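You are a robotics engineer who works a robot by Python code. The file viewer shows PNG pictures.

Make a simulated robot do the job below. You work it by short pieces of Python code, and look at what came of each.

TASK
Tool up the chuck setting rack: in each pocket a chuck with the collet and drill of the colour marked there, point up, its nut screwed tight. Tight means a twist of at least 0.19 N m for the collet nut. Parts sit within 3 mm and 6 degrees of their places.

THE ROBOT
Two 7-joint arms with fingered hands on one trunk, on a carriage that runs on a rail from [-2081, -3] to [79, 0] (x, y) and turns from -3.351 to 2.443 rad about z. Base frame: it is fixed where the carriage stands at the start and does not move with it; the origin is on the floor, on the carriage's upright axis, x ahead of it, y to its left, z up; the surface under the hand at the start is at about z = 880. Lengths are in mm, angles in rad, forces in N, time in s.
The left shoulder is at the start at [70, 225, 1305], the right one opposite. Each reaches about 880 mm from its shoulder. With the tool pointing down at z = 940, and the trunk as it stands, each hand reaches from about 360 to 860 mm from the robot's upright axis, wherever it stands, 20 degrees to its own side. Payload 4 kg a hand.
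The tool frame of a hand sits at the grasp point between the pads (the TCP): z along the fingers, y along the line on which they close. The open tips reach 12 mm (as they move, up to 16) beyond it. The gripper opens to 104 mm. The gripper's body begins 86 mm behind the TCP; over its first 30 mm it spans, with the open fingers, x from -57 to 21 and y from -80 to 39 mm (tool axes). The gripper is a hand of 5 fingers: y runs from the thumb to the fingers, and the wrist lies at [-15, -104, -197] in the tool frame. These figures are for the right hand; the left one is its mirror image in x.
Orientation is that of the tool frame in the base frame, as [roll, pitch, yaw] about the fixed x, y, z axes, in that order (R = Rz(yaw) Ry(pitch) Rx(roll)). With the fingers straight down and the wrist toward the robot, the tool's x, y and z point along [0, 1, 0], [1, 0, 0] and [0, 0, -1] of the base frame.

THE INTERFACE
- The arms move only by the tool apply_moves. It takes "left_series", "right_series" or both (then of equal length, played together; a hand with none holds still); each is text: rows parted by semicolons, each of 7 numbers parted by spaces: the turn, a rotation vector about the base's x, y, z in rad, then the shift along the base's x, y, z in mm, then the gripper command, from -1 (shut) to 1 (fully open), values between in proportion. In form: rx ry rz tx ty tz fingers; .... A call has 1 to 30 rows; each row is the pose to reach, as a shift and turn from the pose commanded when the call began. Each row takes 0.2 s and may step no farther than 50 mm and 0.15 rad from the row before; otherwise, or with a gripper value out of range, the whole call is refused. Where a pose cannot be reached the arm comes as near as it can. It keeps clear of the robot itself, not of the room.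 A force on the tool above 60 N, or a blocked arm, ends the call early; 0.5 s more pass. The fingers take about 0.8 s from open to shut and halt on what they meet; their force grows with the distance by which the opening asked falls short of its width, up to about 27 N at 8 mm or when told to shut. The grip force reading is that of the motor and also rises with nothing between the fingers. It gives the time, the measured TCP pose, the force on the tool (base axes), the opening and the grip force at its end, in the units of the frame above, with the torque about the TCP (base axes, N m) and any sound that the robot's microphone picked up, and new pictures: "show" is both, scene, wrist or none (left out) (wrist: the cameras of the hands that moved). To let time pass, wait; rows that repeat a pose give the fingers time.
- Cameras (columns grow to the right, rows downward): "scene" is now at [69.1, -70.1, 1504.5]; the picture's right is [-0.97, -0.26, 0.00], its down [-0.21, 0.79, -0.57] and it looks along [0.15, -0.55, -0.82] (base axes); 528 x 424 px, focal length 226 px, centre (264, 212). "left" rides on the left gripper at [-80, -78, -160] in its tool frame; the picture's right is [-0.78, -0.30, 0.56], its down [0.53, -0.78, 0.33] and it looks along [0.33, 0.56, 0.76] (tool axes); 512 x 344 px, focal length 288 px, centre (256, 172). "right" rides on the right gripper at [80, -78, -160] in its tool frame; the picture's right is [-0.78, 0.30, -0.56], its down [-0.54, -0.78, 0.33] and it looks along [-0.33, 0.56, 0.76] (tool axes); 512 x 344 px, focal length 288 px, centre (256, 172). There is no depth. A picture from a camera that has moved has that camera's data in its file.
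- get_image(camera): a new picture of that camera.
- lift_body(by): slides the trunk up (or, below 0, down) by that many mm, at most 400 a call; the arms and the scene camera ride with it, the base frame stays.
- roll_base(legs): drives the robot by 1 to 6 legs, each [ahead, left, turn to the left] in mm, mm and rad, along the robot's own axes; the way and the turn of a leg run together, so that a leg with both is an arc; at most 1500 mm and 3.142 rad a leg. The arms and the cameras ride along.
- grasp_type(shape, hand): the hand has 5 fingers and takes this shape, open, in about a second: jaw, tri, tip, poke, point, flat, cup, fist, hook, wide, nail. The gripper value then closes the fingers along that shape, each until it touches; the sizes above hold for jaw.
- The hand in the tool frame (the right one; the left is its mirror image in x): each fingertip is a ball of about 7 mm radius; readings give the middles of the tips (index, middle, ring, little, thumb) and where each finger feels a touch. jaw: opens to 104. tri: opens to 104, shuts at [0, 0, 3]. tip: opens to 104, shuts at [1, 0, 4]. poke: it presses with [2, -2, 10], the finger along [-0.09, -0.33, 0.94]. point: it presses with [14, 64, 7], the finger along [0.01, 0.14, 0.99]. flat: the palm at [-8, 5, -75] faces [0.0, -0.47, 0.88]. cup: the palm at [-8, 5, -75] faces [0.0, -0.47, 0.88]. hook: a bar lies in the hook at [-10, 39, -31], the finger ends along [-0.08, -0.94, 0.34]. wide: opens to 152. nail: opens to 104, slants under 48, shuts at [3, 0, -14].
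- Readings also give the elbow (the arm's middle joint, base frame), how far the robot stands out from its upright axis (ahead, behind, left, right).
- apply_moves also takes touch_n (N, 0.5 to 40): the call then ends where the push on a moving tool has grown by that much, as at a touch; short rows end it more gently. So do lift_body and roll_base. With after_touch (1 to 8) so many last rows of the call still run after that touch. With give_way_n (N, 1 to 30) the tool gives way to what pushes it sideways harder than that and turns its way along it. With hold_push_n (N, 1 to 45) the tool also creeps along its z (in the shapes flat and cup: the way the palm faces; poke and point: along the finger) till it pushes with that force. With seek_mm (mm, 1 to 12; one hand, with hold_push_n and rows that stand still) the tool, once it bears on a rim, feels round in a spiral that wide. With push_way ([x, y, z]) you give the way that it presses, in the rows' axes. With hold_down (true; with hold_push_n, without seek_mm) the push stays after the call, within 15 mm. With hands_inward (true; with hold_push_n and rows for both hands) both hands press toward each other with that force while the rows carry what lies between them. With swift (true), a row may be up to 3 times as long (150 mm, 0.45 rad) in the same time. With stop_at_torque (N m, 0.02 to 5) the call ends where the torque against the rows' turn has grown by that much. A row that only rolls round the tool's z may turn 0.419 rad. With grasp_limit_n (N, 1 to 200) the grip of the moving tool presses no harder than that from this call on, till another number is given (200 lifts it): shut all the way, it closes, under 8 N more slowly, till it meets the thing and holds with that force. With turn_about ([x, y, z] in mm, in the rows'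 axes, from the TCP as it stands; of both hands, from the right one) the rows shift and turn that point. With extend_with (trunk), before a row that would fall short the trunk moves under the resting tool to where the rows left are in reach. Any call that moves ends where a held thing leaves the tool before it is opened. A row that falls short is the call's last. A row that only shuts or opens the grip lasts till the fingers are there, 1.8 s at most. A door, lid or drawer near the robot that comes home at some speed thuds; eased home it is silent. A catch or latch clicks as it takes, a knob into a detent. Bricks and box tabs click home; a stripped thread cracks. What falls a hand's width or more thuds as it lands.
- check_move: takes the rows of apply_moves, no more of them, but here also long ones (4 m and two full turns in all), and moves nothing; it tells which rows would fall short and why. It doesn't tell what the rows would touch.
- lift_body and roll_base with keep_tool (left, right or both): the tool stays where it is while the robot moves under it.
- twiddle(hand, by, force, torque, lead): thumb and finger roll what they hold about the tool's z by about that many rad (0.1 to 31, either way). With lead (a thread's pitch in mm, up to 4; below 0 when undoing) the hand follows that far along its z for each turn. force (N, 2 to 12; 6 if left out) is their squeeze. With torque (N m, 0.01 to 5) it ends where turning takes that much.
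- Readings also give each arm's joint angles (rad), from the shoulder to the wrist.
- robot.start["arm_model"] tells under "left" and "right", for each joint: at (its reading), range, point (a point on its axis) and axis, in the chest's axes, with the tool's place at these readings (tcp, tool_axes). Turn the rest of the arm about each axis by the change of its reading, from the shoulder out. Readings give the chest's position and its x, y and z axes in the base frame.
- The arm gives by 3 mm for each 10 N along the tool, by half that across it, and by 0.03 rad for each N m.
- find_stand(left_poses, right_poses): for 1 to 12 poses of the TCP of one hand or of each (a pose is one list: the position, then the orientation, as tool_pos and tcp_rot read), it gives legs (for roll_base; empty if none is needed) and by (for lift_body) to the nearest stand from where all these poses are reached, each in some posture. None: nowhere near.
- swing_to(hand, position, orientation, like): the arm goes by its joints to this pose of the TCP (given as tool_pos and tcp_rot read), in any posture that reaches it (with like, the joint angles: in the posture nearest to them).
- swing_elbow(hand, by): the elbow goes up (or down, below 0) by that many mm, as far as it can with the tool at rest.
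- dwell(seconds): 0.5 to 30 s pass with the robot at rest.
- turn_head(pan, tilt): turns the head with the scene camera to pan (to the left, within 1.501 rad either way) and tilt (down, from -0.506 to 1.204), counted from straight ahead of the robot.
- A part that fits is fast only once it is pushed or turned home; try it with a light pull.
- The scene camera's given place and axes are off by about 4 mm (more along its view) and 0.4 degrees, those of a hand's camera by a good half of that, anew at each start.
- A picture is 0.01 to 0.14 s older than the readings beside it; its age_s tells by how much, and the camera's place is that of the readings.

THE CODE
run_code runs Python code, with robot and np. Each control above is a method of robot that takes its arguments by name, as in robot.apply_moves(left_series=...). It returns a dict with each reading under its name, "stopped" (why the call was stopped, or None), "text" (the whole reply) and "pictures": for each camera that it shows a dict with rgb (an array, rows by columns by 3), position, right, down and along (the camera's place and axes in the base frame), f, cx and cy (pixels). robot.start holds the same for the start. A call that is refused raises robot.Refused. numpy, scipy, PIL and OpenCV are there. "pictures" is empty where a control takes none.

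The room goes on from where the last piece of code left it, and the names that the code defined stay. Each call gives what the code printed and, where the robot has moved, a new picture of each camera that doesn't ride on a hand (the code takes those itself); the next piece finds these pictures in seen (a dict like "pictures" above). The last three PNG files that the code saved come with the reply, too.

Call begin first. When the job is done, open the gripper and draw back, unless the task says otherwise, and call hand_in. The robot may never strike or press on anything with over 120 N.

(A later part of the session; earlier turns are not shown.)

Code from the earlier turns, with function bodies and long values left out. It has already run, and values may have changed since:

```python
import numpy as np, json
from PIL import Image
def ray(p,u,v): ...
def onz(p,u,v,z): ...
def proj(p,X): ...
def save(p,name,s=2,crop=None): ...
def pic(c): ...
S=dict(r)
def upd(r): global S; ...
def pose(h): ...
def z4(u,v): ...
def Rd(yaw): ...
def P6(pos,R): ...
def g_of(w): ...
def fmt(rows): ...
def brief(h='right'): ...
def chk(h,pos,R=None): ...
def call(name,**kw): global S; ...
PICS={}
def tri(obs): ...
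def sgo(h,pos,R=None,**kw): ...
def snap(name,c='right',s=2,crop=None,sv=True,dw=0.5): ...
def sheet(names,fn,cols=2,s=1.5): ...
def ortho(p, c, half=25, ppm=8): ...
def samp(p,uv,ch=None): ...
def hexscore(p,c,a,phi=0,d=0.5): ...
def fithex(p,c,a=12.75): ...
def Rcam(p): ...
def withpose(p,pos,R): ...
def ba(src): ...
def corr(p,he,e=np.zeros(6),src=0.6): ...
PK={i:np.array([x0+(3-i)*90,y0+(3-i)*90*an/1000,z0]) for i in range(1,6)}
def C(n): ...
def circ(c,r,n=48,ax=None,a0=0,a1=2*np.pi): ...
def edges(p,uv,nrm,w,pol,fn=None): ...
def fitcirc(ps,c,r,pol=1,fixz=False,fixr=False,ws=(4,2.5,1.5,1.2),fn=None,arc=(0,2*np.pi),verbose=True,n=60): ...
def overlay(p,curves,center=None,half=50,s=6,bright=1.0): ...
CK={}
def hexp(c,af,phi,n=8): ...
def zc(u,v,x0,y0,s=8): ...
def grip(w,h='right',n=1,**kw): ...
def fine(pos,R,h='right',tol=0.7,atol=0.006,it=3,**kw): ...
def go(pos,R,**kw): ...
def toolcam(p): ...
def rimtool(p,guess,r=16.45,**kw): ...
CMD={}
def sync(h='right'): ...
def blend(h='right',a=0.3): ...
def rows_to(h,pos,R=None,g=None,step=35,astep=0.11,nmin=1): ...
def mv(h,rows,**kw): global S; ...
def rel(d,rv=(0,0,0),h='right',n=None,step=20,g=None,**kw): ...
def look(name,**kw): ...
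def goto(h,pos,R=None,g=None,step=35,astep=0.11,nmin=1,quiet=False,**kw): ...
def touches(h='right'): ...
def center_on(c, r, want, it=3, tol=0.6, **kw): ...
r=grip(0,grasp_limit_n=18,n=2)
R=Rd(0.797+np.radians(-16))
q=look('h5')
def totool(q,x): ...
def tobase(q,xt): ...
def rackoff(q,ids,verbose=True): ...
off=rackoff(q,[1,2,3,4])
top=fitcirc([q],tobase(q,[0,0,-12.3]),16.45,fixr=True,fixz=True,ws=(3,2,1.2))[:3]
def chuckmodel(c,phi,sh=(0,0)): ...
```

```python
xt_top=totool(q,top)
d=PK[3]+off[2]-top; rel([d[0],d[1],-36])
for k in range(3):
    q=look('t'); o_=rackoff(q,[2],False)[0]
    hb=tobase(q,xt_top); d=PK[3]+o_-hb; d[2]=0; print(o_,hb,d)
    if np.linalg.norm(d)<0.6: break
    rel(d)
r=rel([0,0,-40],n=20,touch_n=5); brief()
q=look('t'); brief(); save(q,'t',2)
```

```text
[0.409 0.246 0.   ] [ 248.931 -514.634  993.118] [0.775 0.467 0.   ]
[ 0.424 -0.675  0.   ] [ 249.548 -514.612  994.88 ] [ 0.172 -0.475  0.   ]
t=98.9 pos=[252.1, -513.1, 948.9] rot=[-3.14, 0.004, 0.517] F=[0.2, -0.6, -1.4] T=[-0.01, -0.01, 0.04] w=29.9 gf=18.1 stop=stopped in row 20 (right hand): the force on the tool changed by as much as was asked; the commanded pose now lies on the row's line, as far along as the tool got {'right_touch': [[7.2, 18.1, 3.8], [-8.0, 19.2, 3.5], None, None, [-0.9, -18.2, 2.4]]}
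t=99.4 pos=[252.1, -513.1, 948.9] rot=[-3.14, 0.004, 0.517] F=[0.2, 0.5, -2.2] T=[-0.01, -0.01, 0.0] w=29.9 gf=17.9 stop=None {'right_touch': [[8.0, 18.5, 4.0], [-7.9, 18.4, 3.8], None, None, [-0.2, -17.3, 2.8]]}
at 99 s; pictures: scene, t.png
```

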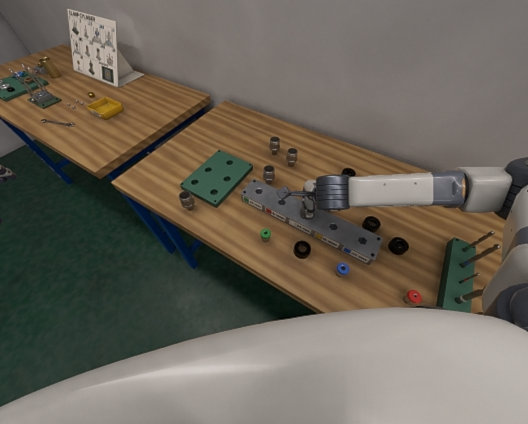

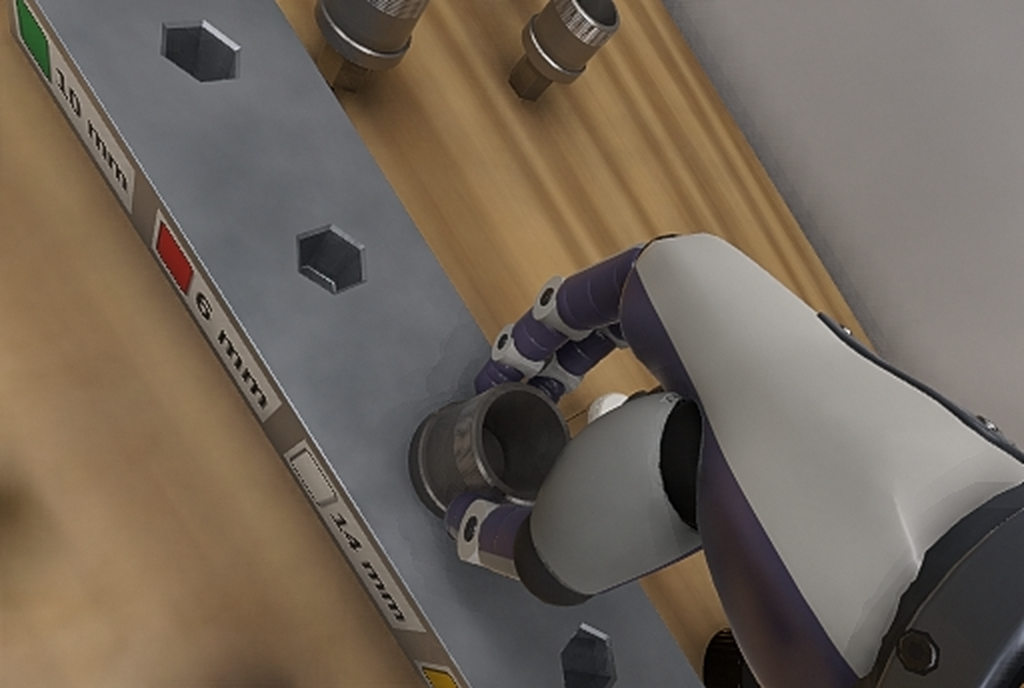

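```python
rel([0,0,-1]); 
grip(60); brief()
rel([0,0,45],step=15)
q=look('t'); save(q,'t',2)
o_=rackoff(q,[1,2])
x=fitcirc([q],PK[3]+[0,0,42.5],16.45,fixr=True,ws=(3,2,1.2)); print(x[:3]-PK[3])
```

```text
t=101.3 pos=[250.1, -513.0, 947.3] rot=[-3.14, 0.004, 0.517] F=[0.7, -0.2, -1.1] T=[-0.03, 0.0, 0.0] w=60.7 gf=0.0 stop=None {}
  pocket 1 [ 1.073 -0.652] 12.9
  pocket 2 [ 1.018 -0.561] 12.83
  circ [ 250.284 -514.445  961.728   16.45 ] n 60 mad 0.1
[ 0.988 -0.032 43.235]
at 103 s; pictures: scene, t.png
```

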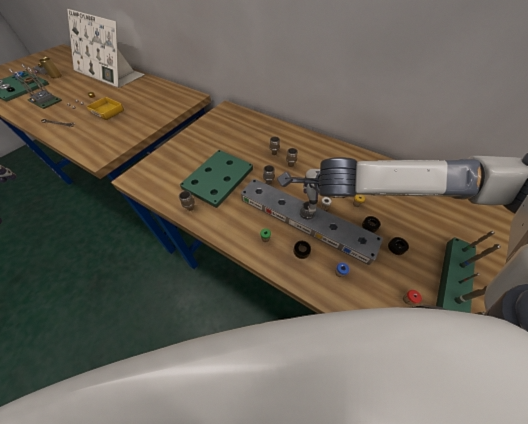

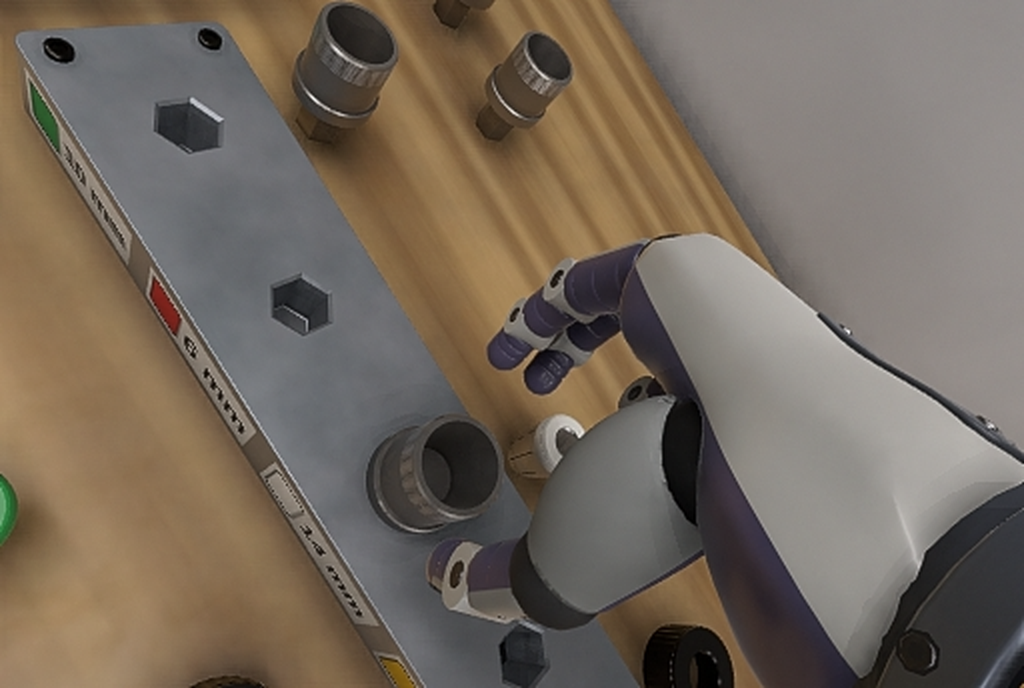

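```python
ZR=961.2
def pick_chuck(c,yaw,zh=1015):
    R=Rd(yaw)
    p=CMD['right'][0]
    if p[2]<zh-2: go([p[0],p[1],zh],None)
    go([c[0],c[1],zh],R,g=g_of(64))
    go([c[0],c[1],975],R); xt,x=center_on(c,16.45,(0,0.6),it=0)
    go([x[0],x[1],960],R,step=15)
    xt,x=center_on(c,16.45,(0,0.6))
    r=rel([0,0,-22],step=8,touch_n=3); assert not r['stopped'],r['stopped']
    q=look('t'); xt=rimtool(q,[0,0.6,-12.7],ws=(2.5,1.5,1.2),fixz=True); print('  before grip',xt)
    if np.linalg.norm(xt[:2]-[0,0.6])>0.9:
        e=pose('right')[1].apply([xt[0],xt[1]-0.6,0]); rel([e[0],e[1],0])
    grip(46); grip(0,grasp_limit_n=5); grip(0,grasp_limit_n=18,n=2)
    q=look('t'); brief()
    yaw_m=S['right_tcp_rot'][2]; zg=CMD['right'][0][2]
    assert 27<S['right_grip_width']<35
    rel([0,0,16],step=8); rel([0,0,84])
    return yaw_m,zg
def hover_chuck(i,yaw,zg):
    R=Rd(yaw)
    go([PK[i][0],PK[i][1],1040],R); go([PK[i][0],PK[i][1],1025],R)
    q=look('h'); brief()
    o_=rackoff(q,[i])[0]
    top=fitcirc([q],tobase(q,[0,0.5,zg-950.7]),16.45,fixr=True,fixz=True,ws=(3,2,1.2))[:3]
    xt=totool(q,top); print('  in hand',xt)
    Image.fromarray(overlay(q,chuckmodel(top,np.radians(30))+[hexp(PK[i]+o_,25.8,0)],top-[0,0,35],65,7,1.5)).save('z1.png')
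    return xt,PK[i]+o_-top
def insert_chuck(i,xt,d,refs):
    rel([d[0],d[1],983-CMD['right'][0][2]])
    for k in range(3):
        q=look('t'); o_=rackoff(q,refs,False).mean(0) if refs else np.zeros(3)
        hb=tobase(q,xt); d=PK[i]+o_-hb; d[2]=0; print('  ',o_,hb,d)
        if np.linalg.norm(d)<(0.6 if refs else 1.5): break
        rel(d)
    r=rel([0,0,-40],n=20,touch_n=6); q=look('t'); brief()
    if S['right_tool_pos'][2]>952: print('NOT IN'); save(q,'t',2); return False
    rel([0,0,-0.7]); grip(60); rel([0,0,45],step=15)
    q=look('t'); save(q,'t',2)
    x=fitcirc([q],PK[i]+[0,0,42.5],16.45,fixr=True,ws=(3,2,1.2)); print('seated',x[:3]-PK[i])
    return True
q=C('g5')
def hexbase(q,c,a): 
    x=fitcirc([q],c[:3],16.45,fixr=True,fixz=True,ws=(3,2,1.2),verbose=False)
    return overlay(q,chuckmodel(x,np.radians(a))[-1:],c[:3]-[0,0,60],20,12,1.6)
sheet([hexbase(C(n),CK[i],a) for n,i,a in [('g5',4,8.5),('k5',4,8.5),('h5',2,5),('k4',3,57),('k2',3,57),('b1',3,57)]],'z2',3,1)
```

```text
at 103 s; pictures: z2.png
```

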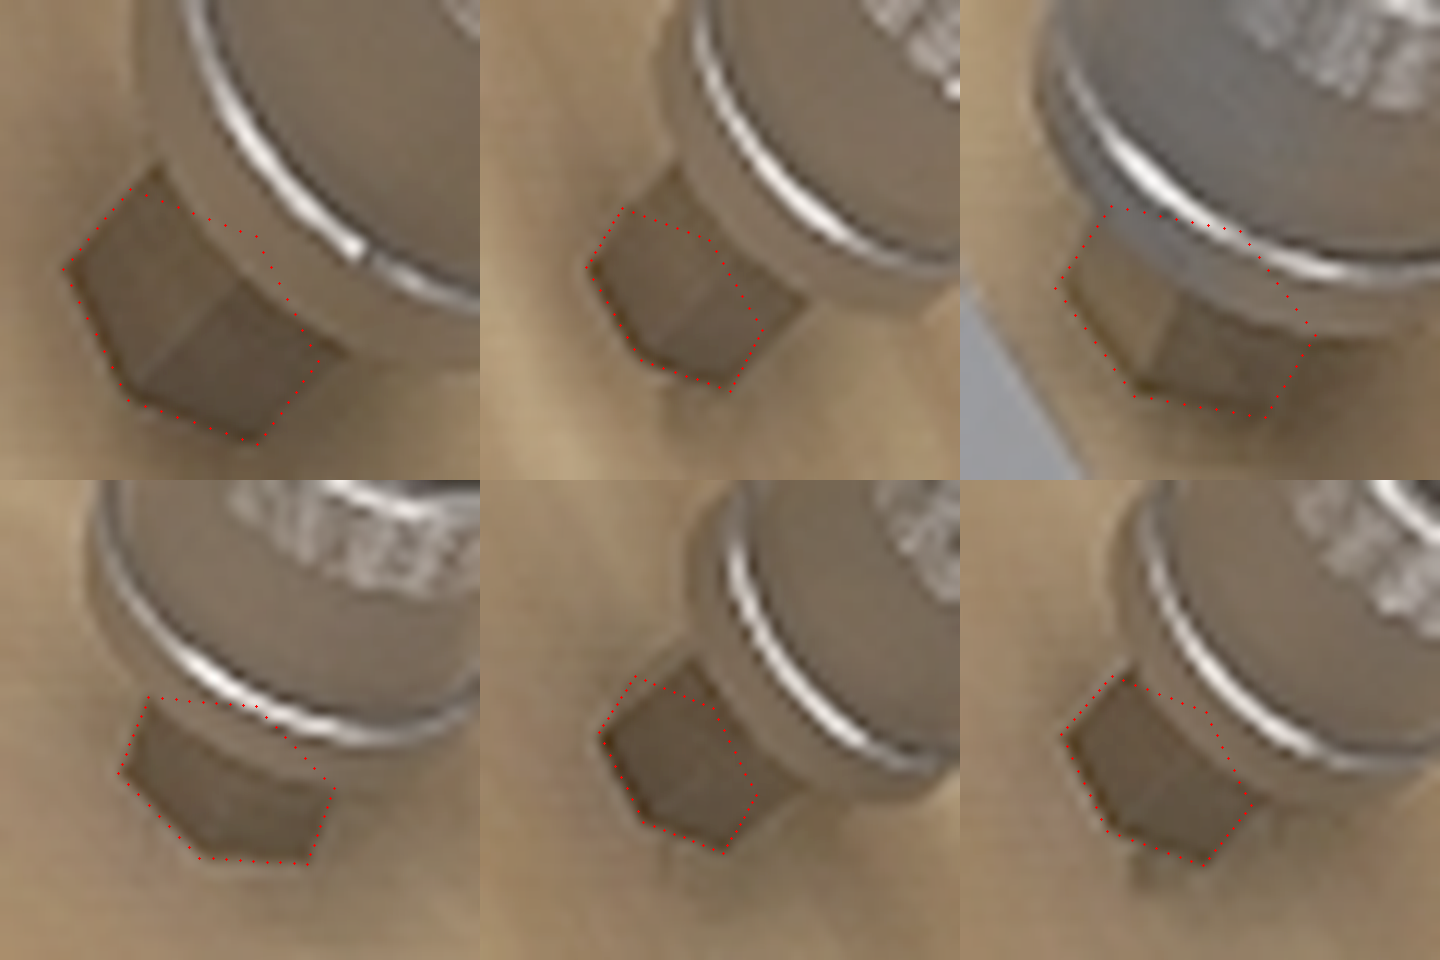

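```python
ym,zg=pick_chuck(CK[2],1.0)
xt,d=hover_chuck(5,ym+np.radians(-35),zg); print(d, S['right_elbow'])
```

```text
in tool [-0.782  1.411 23.025] base [ 439.92  -597.108  950.7  ] err [ 0.255 -1.098]
  in tool [0.645 1.369 8.513] base [ 440.666 -597.149  950.7  ] err [0.996 0.122]
  in tool [-0.352  1.04   8.604] base [ 440.825 -596.52   950.7  ] err [ 0.178 -0.535]
  before grip [ -0.51    0.736 -12.7  ]
t=115.6 pos=[440.4, -596.5, 938.0] rot=[-3.14, -0.001, 0.993] F=[0.2, 1.1, 0.7] T=[-0.01, 0.01, -0.02] w=30.9 gf=18.0 stop=None {'right_touch': [[7.8, 17.3, 3.8], [-8.3, 19.4, 3.7], None, None, [-0.8, -18.8, 3.0]]}
NOT MOVED: right hand would fall short: row 7 (row 7: joint 4 at its end (1 is at the shoulder); short by 14.0 mm and 0.017 rad; the last pose is in reach with the trunk moved by 50.0 mm; with extend_with the robot looks for a place from which the rows are in reach)
right fingertips at the last pose, as now bent (base frame): [[86.0, -532.0, 1035.0], [70.0, -540.0, 1035.0], [44.0, -521.0, 1104.0], [33.0, -525.0, 1110.0], [60.0, -493.0, 1036.0]]
Traceback (most recent call last):
  File "code29", line 3, in <module>
    xt,d=hover_chuck(5,ym+np.radians(-35),zg); print(d, S['right_elbow'])
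         ~~~~~~~~~~~^^^^^^^^^^^^^^^^^^^^^^^^^
  File "code28", line 23, in hover_chuck
    go([PK[i][0],PK[i][1],1040],R); go([PK[i][0],PK[i][1],1025],R)
    ~~^^^^^^^^^^^^^^^^^^^^^^^^^^^^
  File "code20", line 13, in go
    r=sgo('right',pos,R,quiet=True,**kw)
  File "code9", line 5, in sgo
    print('NOT MOVED:',t); raise RuntimeError('unreachable')
                           ^^^^^^^^^^^^^^^^^^^^^^^^^^^^^^^^^
RuntimeError: unreachable
at 118 s; pictures: scene
```

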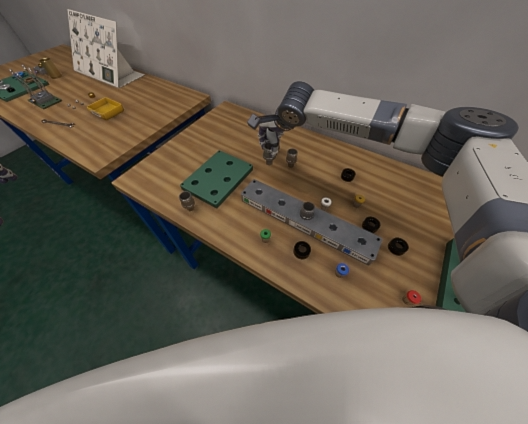

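```python
r=call('lift_body',by=80); call('dwell',seconds=0.5); sync('right'); sync('left'); brief()
xt,d=hover_chuck(5,ym+np.radians(-35),zg); print(d, S['right_elbow'],S['chest position'])
```

```text
t=120.0 pos=[440.6, -597.3, 1117.3] rot=[-3.139, -0.001, 1.004] F=[0.2, -1.2, -4.2] T=[0.02, 0.0, -0.01] w=29.9 gf=18.3 stop=None {'right_touch': [[7.5, 17.9, 4.4], [-8.3, 19.2, 3.7], None, None, [-1.5, -19.5, 3.3]]}
t=124.2 pos=[67.9, -514.9, 1024.6] rot=[3.141, -0.001, 0.379] F=[-0.3, 0.8, -3.6] T=[0.0, -0.02, 0.04] w=30.3 gf=19.0 stop=None {'right_touch': [[6.7, 18.7, 4.8], [-7.9, 19.5, 2.5], None, None, [-0.9, -18.7, 2.0]]}
  pocket 5 [-0.137  0.289] 12.85
  circ [  67.126 -515.658 1037.069   16.45 ] n 45 mad 0.09
  in hand [ -1.107  -0.188 -12.937]
[   2.033    0.949 -118.576] [-268.7, -457.6, 1367.7] [74.1, -1.6, 1388.8]
at 124 s; pictures: scene, z1.png
```

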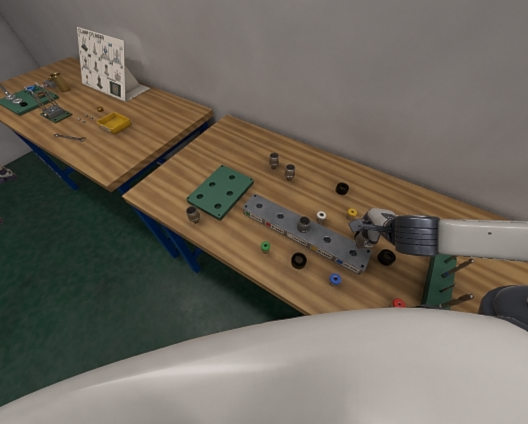

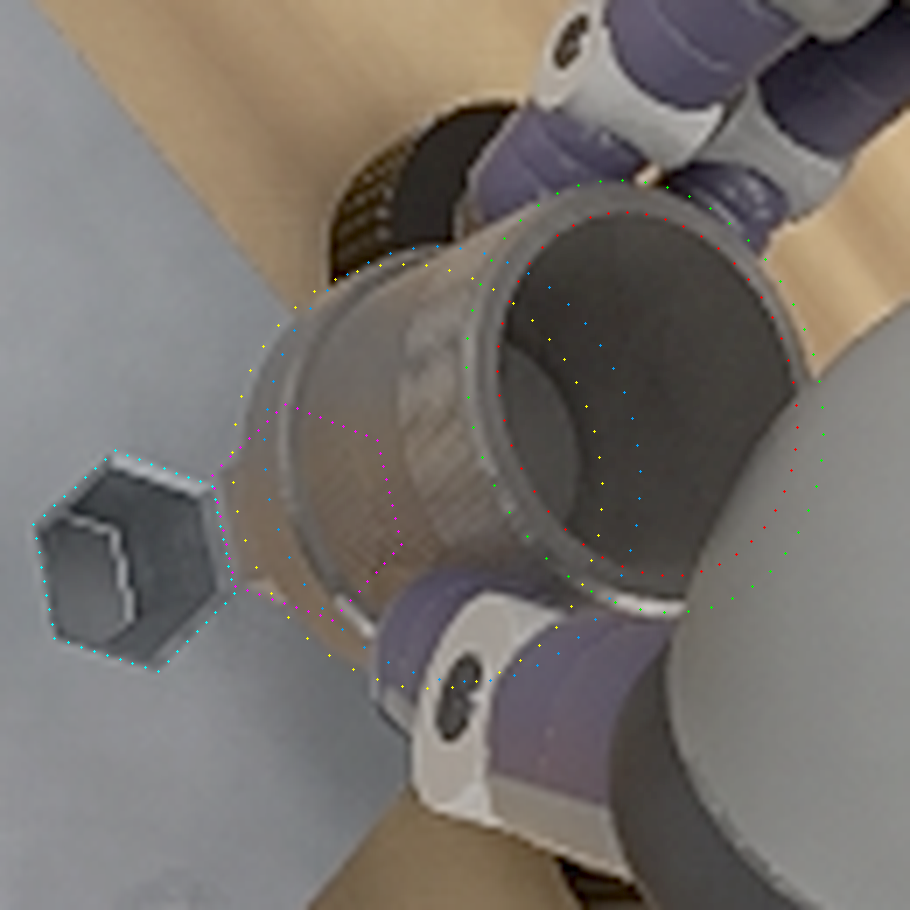

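```python
ok=insert_chuck(5,xt+[-0.7,0.5,0],d,[4])
```

```text
[ 0.672 -0.004  0.   ] [  69.09  -515.61   995.828] [0.878 0.609 0.   ]
   [-0.477  0.504  0.   ] [  69.079 -514.047  995.849] [-0.26  -0.446  0.   ]
t=131.8 pos=[71.4, -513.5, 947.0] rot=[3.139, -0.003, 0.379] F=[-0.8, -0.8, -1.5] T=[0.0, 0.01, 0.01] w=30.5 gf=18.2 stop=None {'right_touch': [[7.0, 18.0, 4.3], [-8.1, 18.8, 4.4], None, None, [-1.3, -18.5, 2.7]]}
  circ [  69.809 -515.122  961.438   16.45 ] n 60 mad 0.08
seated [ 0.513 -0.125 42.945]
at 135 s; pictures: scene, t.png
```

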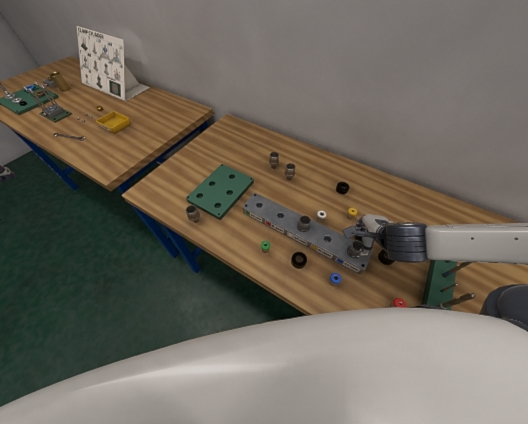

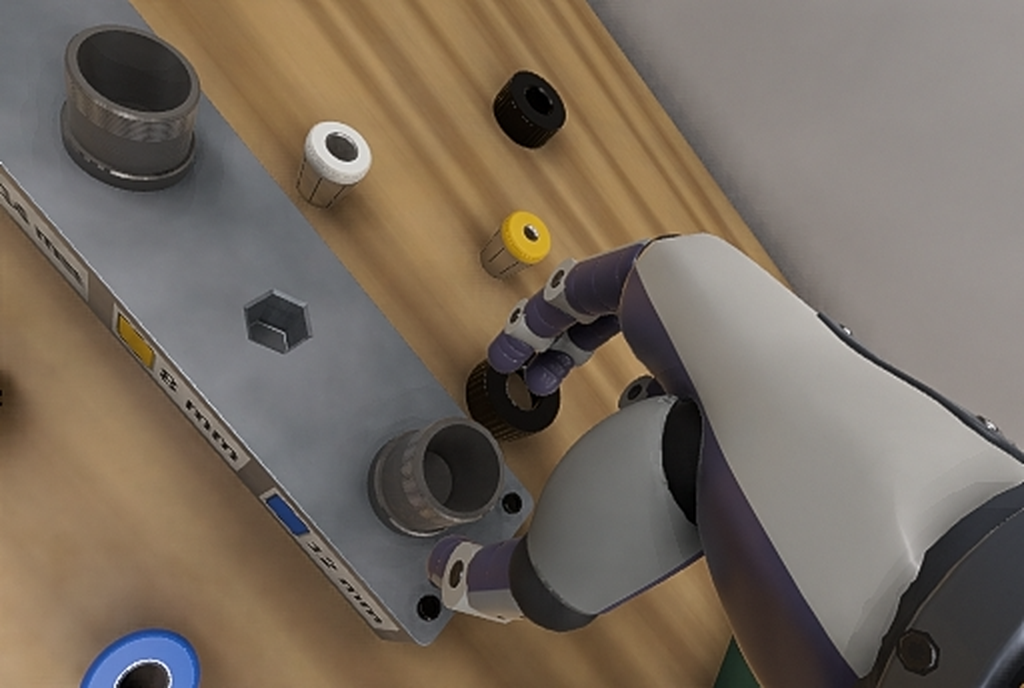

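```python
def face(th,zmin=1040):
    p=CMD['right'][0]
    if p[2]<zmin-2: go([p[0],p[1],zmin],None)
    r=call('roll_base',legs=[[0,0,th-S['robot x, y, heading'][2]]]); 
    if r['stopped']: print(r['stopped'])
    call('dwell',seconds=0.5); sync('right'); sync('left'); print('base',S['robot x, y, heading'],S['right_tool_pos'],S['right_elbow'])
def lift(by):
    r=call('lift_body',by=by); call('dwell',seconds=0.5); sync('right'); sync('left'); print('chest',S['chest position'],S['right_tool_pos'])
face(-0.45,1030)
ym,zg=pick_chuck(CK[4],1.0)
face(-0.85,1030)
xt,d=hover_chuck(4,ym+np.radians(-38.5),zg); print(d, S['right_elbow'])
```

```text
base [72.5, -2.5, -0.454] [248.6, -482.0, 1030.6] [-88.7, -548.1, 1366.0]
  in tool [ 0.97  -1.902 25.003] base [ 415.263 -724.627  950.7  ] err [-1.579  2.169]
  in tool [ 1.311 -0.634  9.431] base [ 414.762 -724.464  950.7  ] err [-0.328  1.77 ]
  in tool [-0.025  0.556  9.921] base [ 415.276 -724.928  950.7  ] err [-0.05   0.002]
  before grip [ -0.479   0.572 -12.7  ]
t=151.8 pos=[415.7, -723.6, 937.8] rot=[-3.14, 0.0, 1.001] F=[0.5, 0.1, 0.3] T=[0.0, -0.03, 0.01] w=30.1 gf=17.8 stop=None {'right_touch': [[7.1, 17.6, 4.0], [-8.1, 18.8, 3.8], None, None, [-0.5, -18.7, 3.0]]}
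base [76.4, -3.2, -0.852] [107.0, -799.2, 1036.6] [-182.5, -511.4, 1343.0]
t=160.8 pos=[159.8, -514.0, 1025.6] rot=[3.141, 0.001, 0.332] F=[0.1, 0.0, -3.4] T=[-0.02, 0.01, 0.0] w=29.7 gf=18.0 stop=None {'right_touch': [[6.5, 17.3, 3.8], [-9.1, 19.4, 4.5], None, None, [0.2, -19.6, 2.4]]}
  pocket 4 [ 0.406 -0.369] 12.82
  circ [ 158.596 -513.984 1038.185   16.45 ] n 46 mad 0.11
  in hand [ -1.15   -0.3   -12.704]
[   1.106   -1.091 -119.692] [-183.8, -503.9, 1313.5]
at 161 s; pictures: scene, z1.png
```

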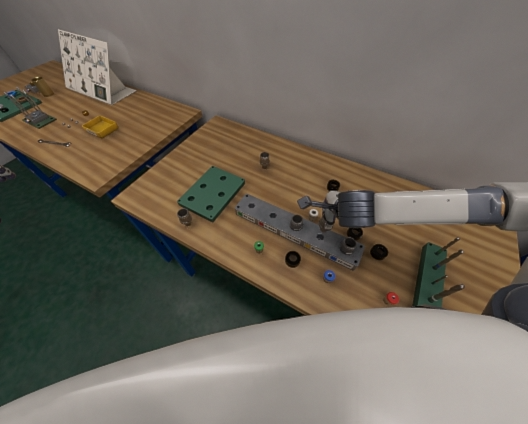

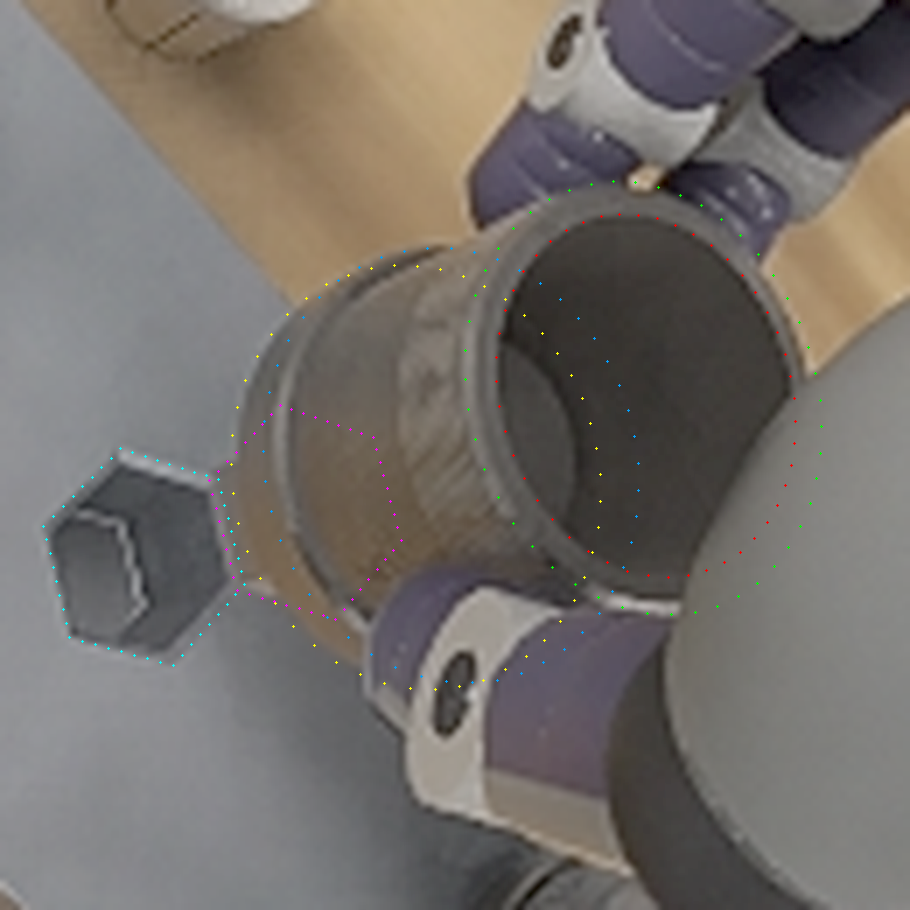

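```python
FILL={3:'chuck',5:'chuck'}
def rackoff(q,ids,verbose=True):
    L=[]
    for i in ids:
        if FILL.get(i)=='chuck':
            c0=PK[i]+[0,0,42.8]; o_=fitcirc([q],c0,16.45,fixr=True,fixz=True,ws=(3,2,1.2),verbose=False)[:3]-c0
        else: o_=fithex(q,PK[i],12.9)[0]-PK[i]
        L.append(o_)
        if verbose: print('  pocket',i,o_[:2])
    return np.array(L)
ok=insert_chuck(4,xt+[-0.4,0.4,0],d,[3])
if ok: FILL[4]='chuck'
```

```text
[0.088 1.357 0.   ] [ 159.108 -514.437  996.036] [0.276 1.088 0.   ]
   [0.663 1.123 0.   ] [ 160.064 -514.153  996.141] [-0.104  0.57   0.   ]
t=168.8 pos=[160.1, -514.7, 949.2] rot=[3.141, 0.001, 0.332] F=[0.1, -0.8, -3.1] T=[0.01, -0.02, 0.0] w=29.9 gf=18.2 stop=None {'right_touch': [[6.4, 17.7, 4.8], [-8.9, 18.9, 4.5], None, None, [-1.2, -19.4, 3.2]]}
  circ [ 159.902 -514.342  961.707   16.45 ] n 60 mad 0.09
seated [ 0.606  0.364 43.213]
at 172 s; pictures: scene, t.png
```

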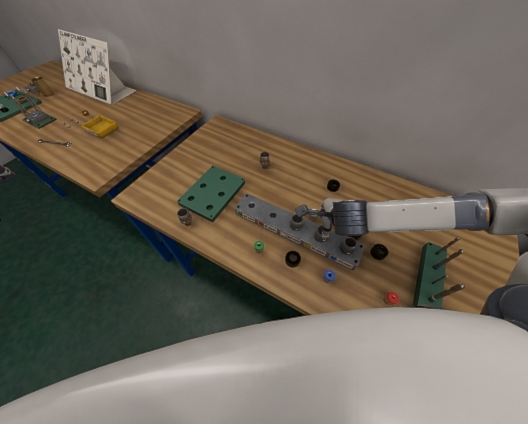

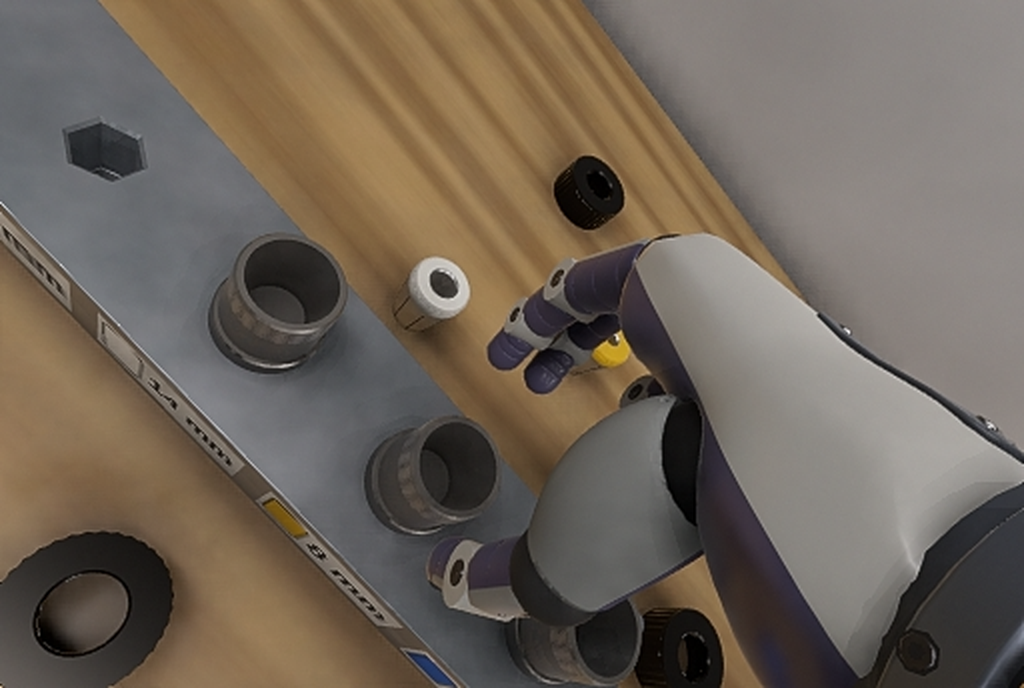

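```python
face(-0.35,1070); lift(-40)
ym,zg=pick_chuck(CK[3],0.9)
xt,d=hover_chuck(2,ym+np.radians(-27),zg); print(d, S['right_elbow'])
```

```text
base [69.4, -0.9, -0.348] [398.1, -407.7, 1068.2] [89.9, -574.3, 1328.5]
chest [73.8, 0.7, 1344.0] [398.7, -407.7, 1028.9]
  in tool [ 1.167 -0.056 24.824] base [ 506.07  -750.751  950.7  ] err [0.207 1.322]
  in tool [1.225 0.198 8.445] base [ 506.97  -750.371  950.7  ] err [0.442 1.211]
  in tool [0.111 0.537 9.005] base [ 506.997 -750.451  950.7  ] err [0.019 0.126]
  before grip [  0.115   0.767 -12.7  ]
t=190.1 pos=[506.1, -749.9, 937.9] rot=[3.14, 0.001, 0.903] F=[0.6, -0.1, 0.3] T=[-0.02, -0.05, -0.01] w=33.1 gf=12.7 stop=None {'right_touch': [[6.7, 19.2, 4.2], [-8.3, 19.9, 4.2], None, None, [0.8, -17.8, 3.0]]}
t=196.0 pos=[339.4, -514.0, 1024.7] rot=[-3.14, -0.001, 0.426] F=[0.0, 0.8, -4.8] T=[0.03, 0.01, 0.0] w=30.6 gf=18.2 stop=None {'right_touch': [[6.1, 18.0, 4.7], [-7.8, 19.4, 3.8], None, None, [-1.9, -17.9, 2.8]]}
  pocket 2 [-0.102 -0.282]
  circ [ 339.153 -514.493 1037.535   16.45 ] n 46 mad 0.15
  in hand [ -0.203   0.16  -12.891]
[   0.041    0.09  -119.042] [13.4, -571.2, 1313.2]
at 196 s; pictures: scene, z1.png
```

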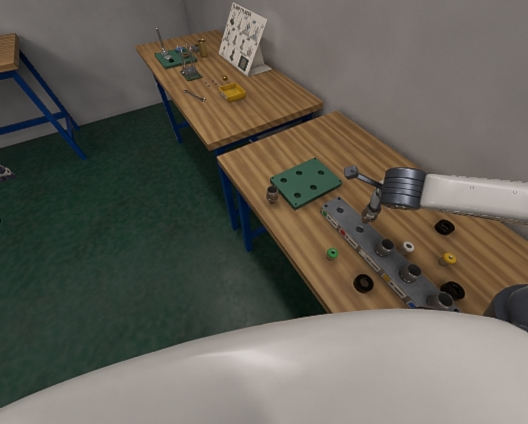

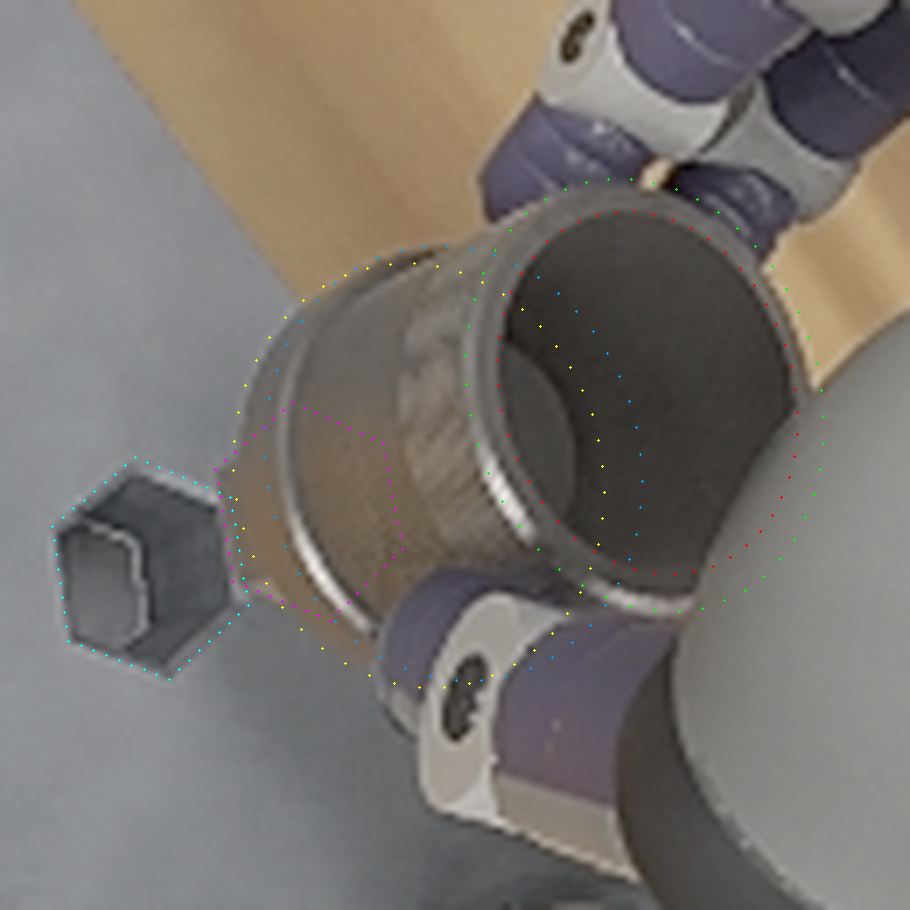

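```python
ok=insert_chuck(2,xt+[0,0.4,0],d,[1])
assert ok; FILL[2]='chuck'
go([339,-514,1030],None)
go([470,-370,1010],Rd(1.3)); q1=look('c1a'); save(q1,'z1',2)
go([490,-300,1000],Rd(1.2)); q2=look('c1b'); save(q2,'z2',2)
```

```text
[ 0.662 -0.169  0.   ] [ 339.96  -514.998  994.863] [-0.002  0.708  0.   ]
   [ 0.647 -0.209  0.   ] [ 339.851 -514.995  994.894] [0.092 0.665 0.   ]
   [0.365 0.321 0.   ] [ 339.941 -512.835  994.854] [-0.28  -0.965  0.   ]
t=205.9 pos=[339.7, -512.6, 949.2] rot=[-3.14, -0.001, 0.426] F=[2.1, -1.6, -1.8] T=[0.01, -0.02, 0.05] w=31.3 gf=17.6 stop=None {'right_touch': [[6.7, 17.7, 3.4], [-8.1, 18.7, 4.7], None, None, [0.0, -17.8, 3.6]]}
  circ [ 339.513 -514.493  961.11    16.45 ] n 60 mad 0.09
seated [ 0.217 -0.372 42.617]
at 215 s; pictures: scene, t.png, z1.png, z2.png
```

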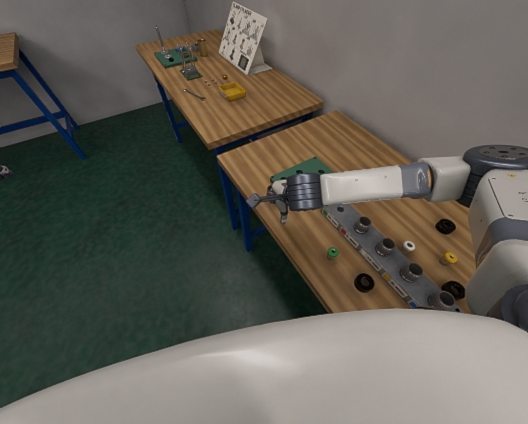

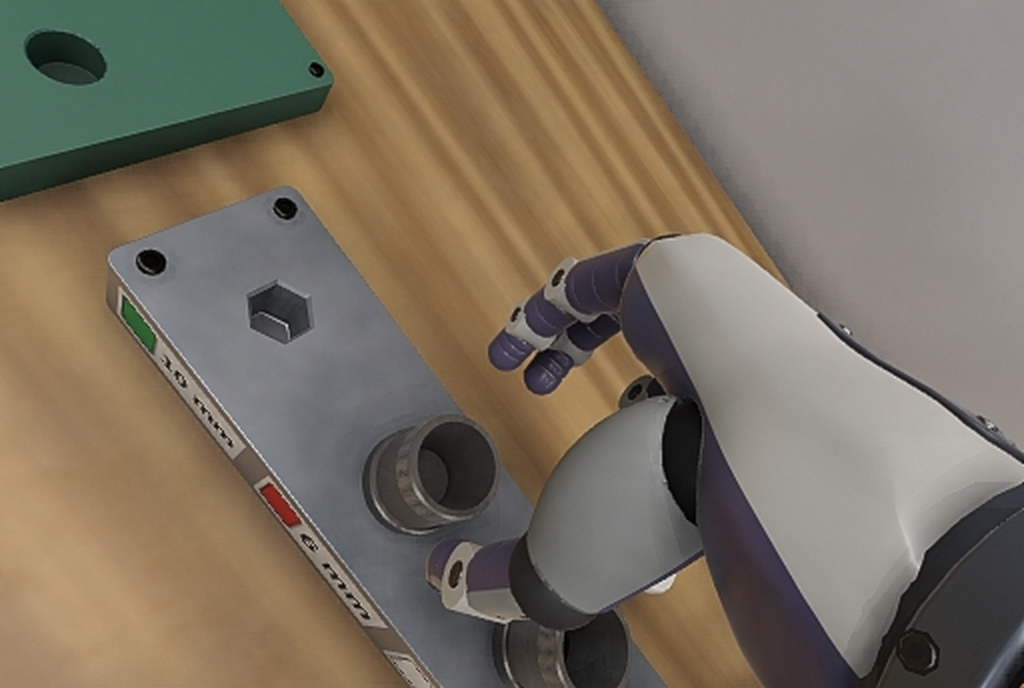

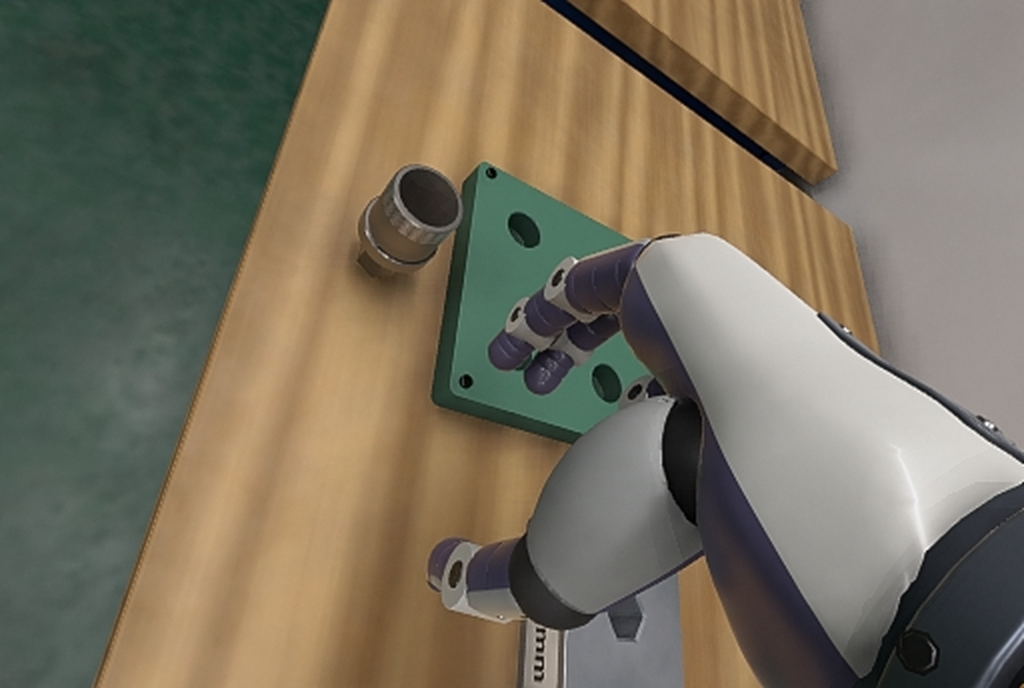

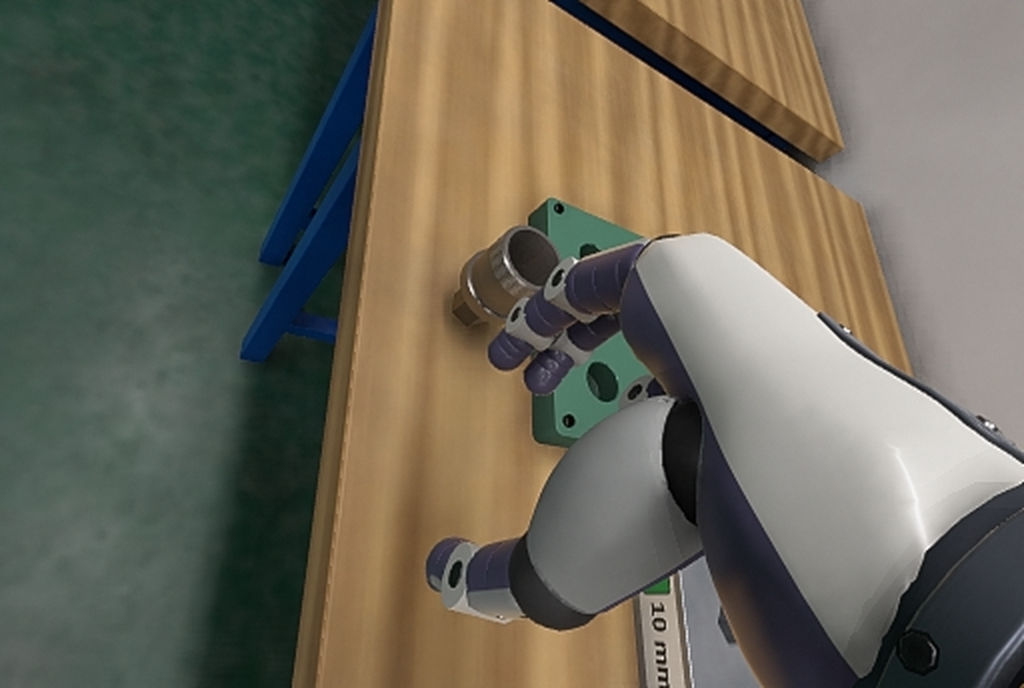

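```python
CK[1]=fitcirc([q1],onz(q1,427/2,198/2,950.7),16.45,fixr=True,fixz=True,ws=(3,2,1.2))
c1b=fitcirc([q2],CK[1][:3],16.45,fixr=True,fixz=True,ws=(3,2,1.2))
def hexscan(q,c):
    out=[]
    for a in range(0,60,2):
        P=hexp(np.r_[c[:2],880.3],22,np.radians(a-30),8)
        n=P-np.r_[c[:2],880.3]; 
        to=np.array(q['position'])-np.r_[c[:2],880.3]; to[2]=0; to/=np.linalg.norm(to)
        m=(n@to)/np.linalg.norm(n,axis=1)>0.1
        g=(samp(q,proj(q,P+n*0.09))-samp(q,proj(q,P-n*0.09))).mean(-1)[m].mean(); out.append((round(g,1),a))
    return sorted(out)[::-1][:5]
print(hexscan(q1,CK[1]),hexscan(q2,c1b)); print('check',hexscan(C('g5'),CK[4]),hexscan(C('k6'),CK[5]))
a=hexscan(q1,CK[1])[0][1]
sheet([hexbase(q1,CK[1],a),hexbase(q2,c1b,a)],'z1',2,1.3)
```

```text
circ [ 606.834 -351.572  950.7     16.45 ] n 56 mad 0.09
  circ [ 605.148 -350.147  950.7     16.45 ] n 47 mad 0.12
[(np.float32(14.3), 58), (np.float32(13.9), 56), (np.float32(13.9), 2), (np.float32(13.8), 0), (np.float32(13.3), 4)] [(np.float32(14.6), 48), (np.float32(14.4), 50), (np.float32(14.1), 46), (np.float32(14.1), 42), (np.float32(14.0), 44)]
check [(np.float32(22.5), 8), (np.float32(22.3), 10), (np.float32(21.9), 6), (np.float32(21.5), 4), (np.float32(21.2), 12)] [(np.float32(28.9), 46), (np.float32(28.8), 44), (np.float32(27.9), 48), (np.float32(27.7), 42), (np.float32(27.5), 50)]
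at 215 s; pictures: z1.png
```

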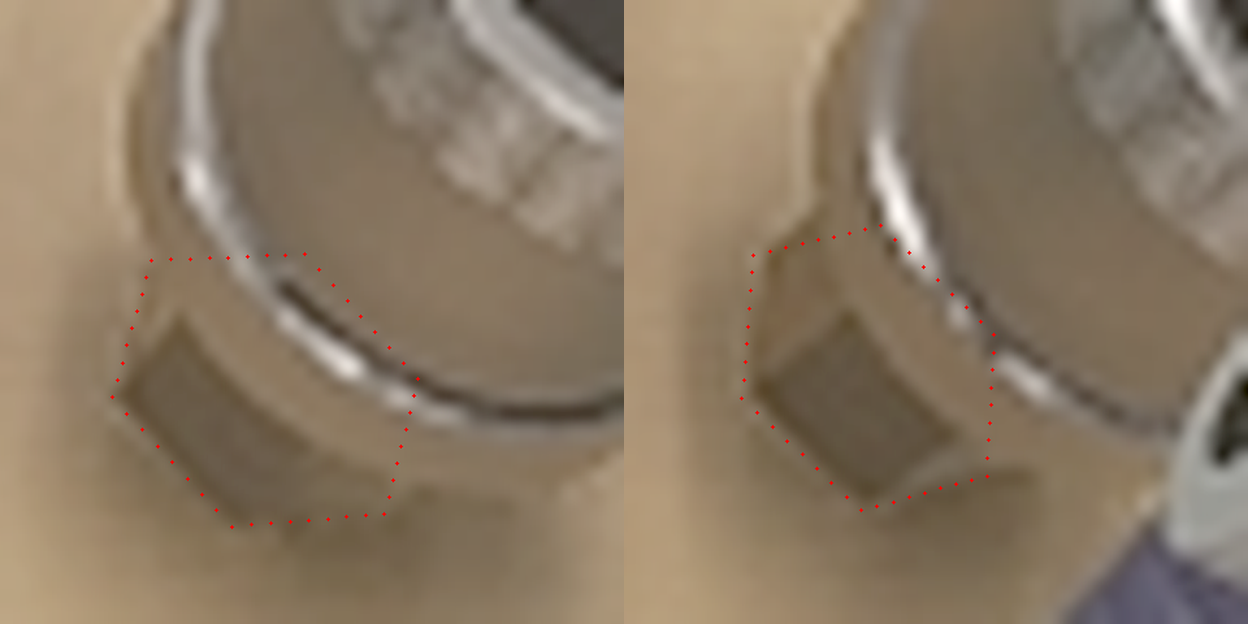

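```python
ym,zg=pick_chuck(CK[1],1.1)
xt,d=hover_chuck(1,ym+np.radians(-27.5),zg); print(d, S['right_elbow'])
```

```text
in tool [ 0.195 -0.635 24.07 ] base [ 606.048 -351.295  950.7  ] err [-1.014  0.731]
  in tool [-0.06  -0.292  9.636] base [ 606.652 -350.463  950.7  ] err [-0.823  0.349]
  in tool [-0.166  0.898  9.88 ] base [ 607.044 -351.268  950.7  ] err [ 0.191 -0.283]
  before grip [  1.172   0.677 -12.7  ]
t=226.9 pos=[605.7, -350.7, 939.0] rot=[3.137, 0.0, 1.104] F=[0.8, -0.7, 0.6] T=[-0.03, -0.03, -0.02] w=30.2 gf=12.3 stop=None {'right_touch': [[6.8, 19.4, 4.7], [-7.6, 18.2, 3.6], None, None, [0.9, -19.6, 3.1]]}
t=233.1 pos=[429.0, -512.7, 1024.9] rot=[-3.138, -0.002, 0.623] F=[0.6, 0.0, -3.7] T=[-0.02, -0.04, -0.01] w=29.0 gf=17.5 stop=None {'right_touch': [[8.4, 19.3, 3.7], [-7.0, 17.9, 3.8], None, None, [0.9, -19.0, 3.2]]}
  pocket 1 [-0.039 -0.094]
  circ [ 429.182 -512.61  1037.269   16.45 ] n 55 mad 0.17
  in hand [  0.569  -0.408 -12.296]
[   0.075   -1.313 -118.776] [73.4, -573.8, 1298.1]
at 233 s; pictures: scene, z1.png
```

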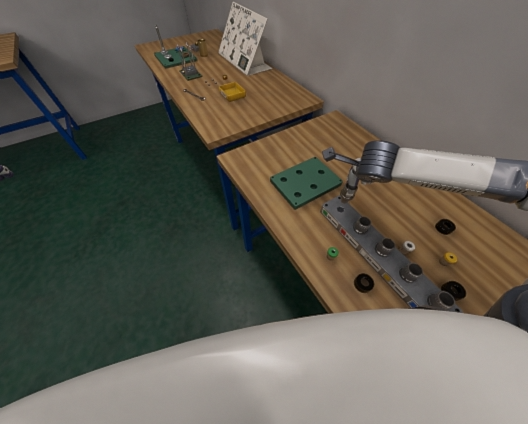

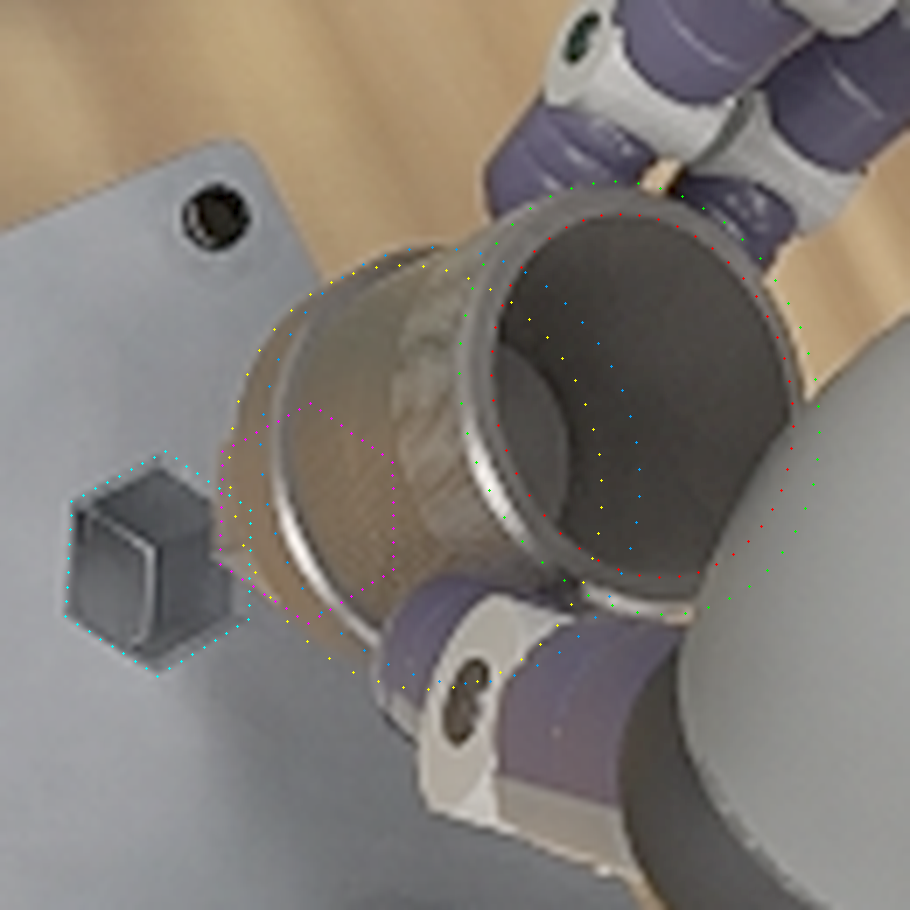

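```python
ok=insert_chuck(1,xt+[0.4,0.7,0],d,[])
assert ok; FILL[1]='chuck'
go([429,-514,1030],None)
go([330,-420,1010],Rd(0.8)); q1=look('ga'); save(q1,'z1',2)
```

```text
[0. 0. 0.] [ 430.547 -515.786  996.738] [-1.25   1.957  0.   ]
   [0. 0. 0.] [ 428.853 -512.859  994.65 ] [ 0.443 -0.97   0.   ]
t=240.7 pos=[428.8, -512.7, 949.1] rot=[-3.138, -0.002, 0.623] F=[1.0, -1.4, -2.0] T=[-0.02, 0.0, 0.05] w=29.6 gf=17.6 stop=None {'right_touch': [[9.2, 18.9, 4.5], [-7.0, 18.7, 4.0], None, None, [0.8, -18.4, 2.9]]}
  circ [ 430.274 -514.923  961.734   16.45 ] n 60 mad 0.07
seated [ 0.978 -1.094 43.241]
at 248 s; pictures: scene, t.png, z1.png
```

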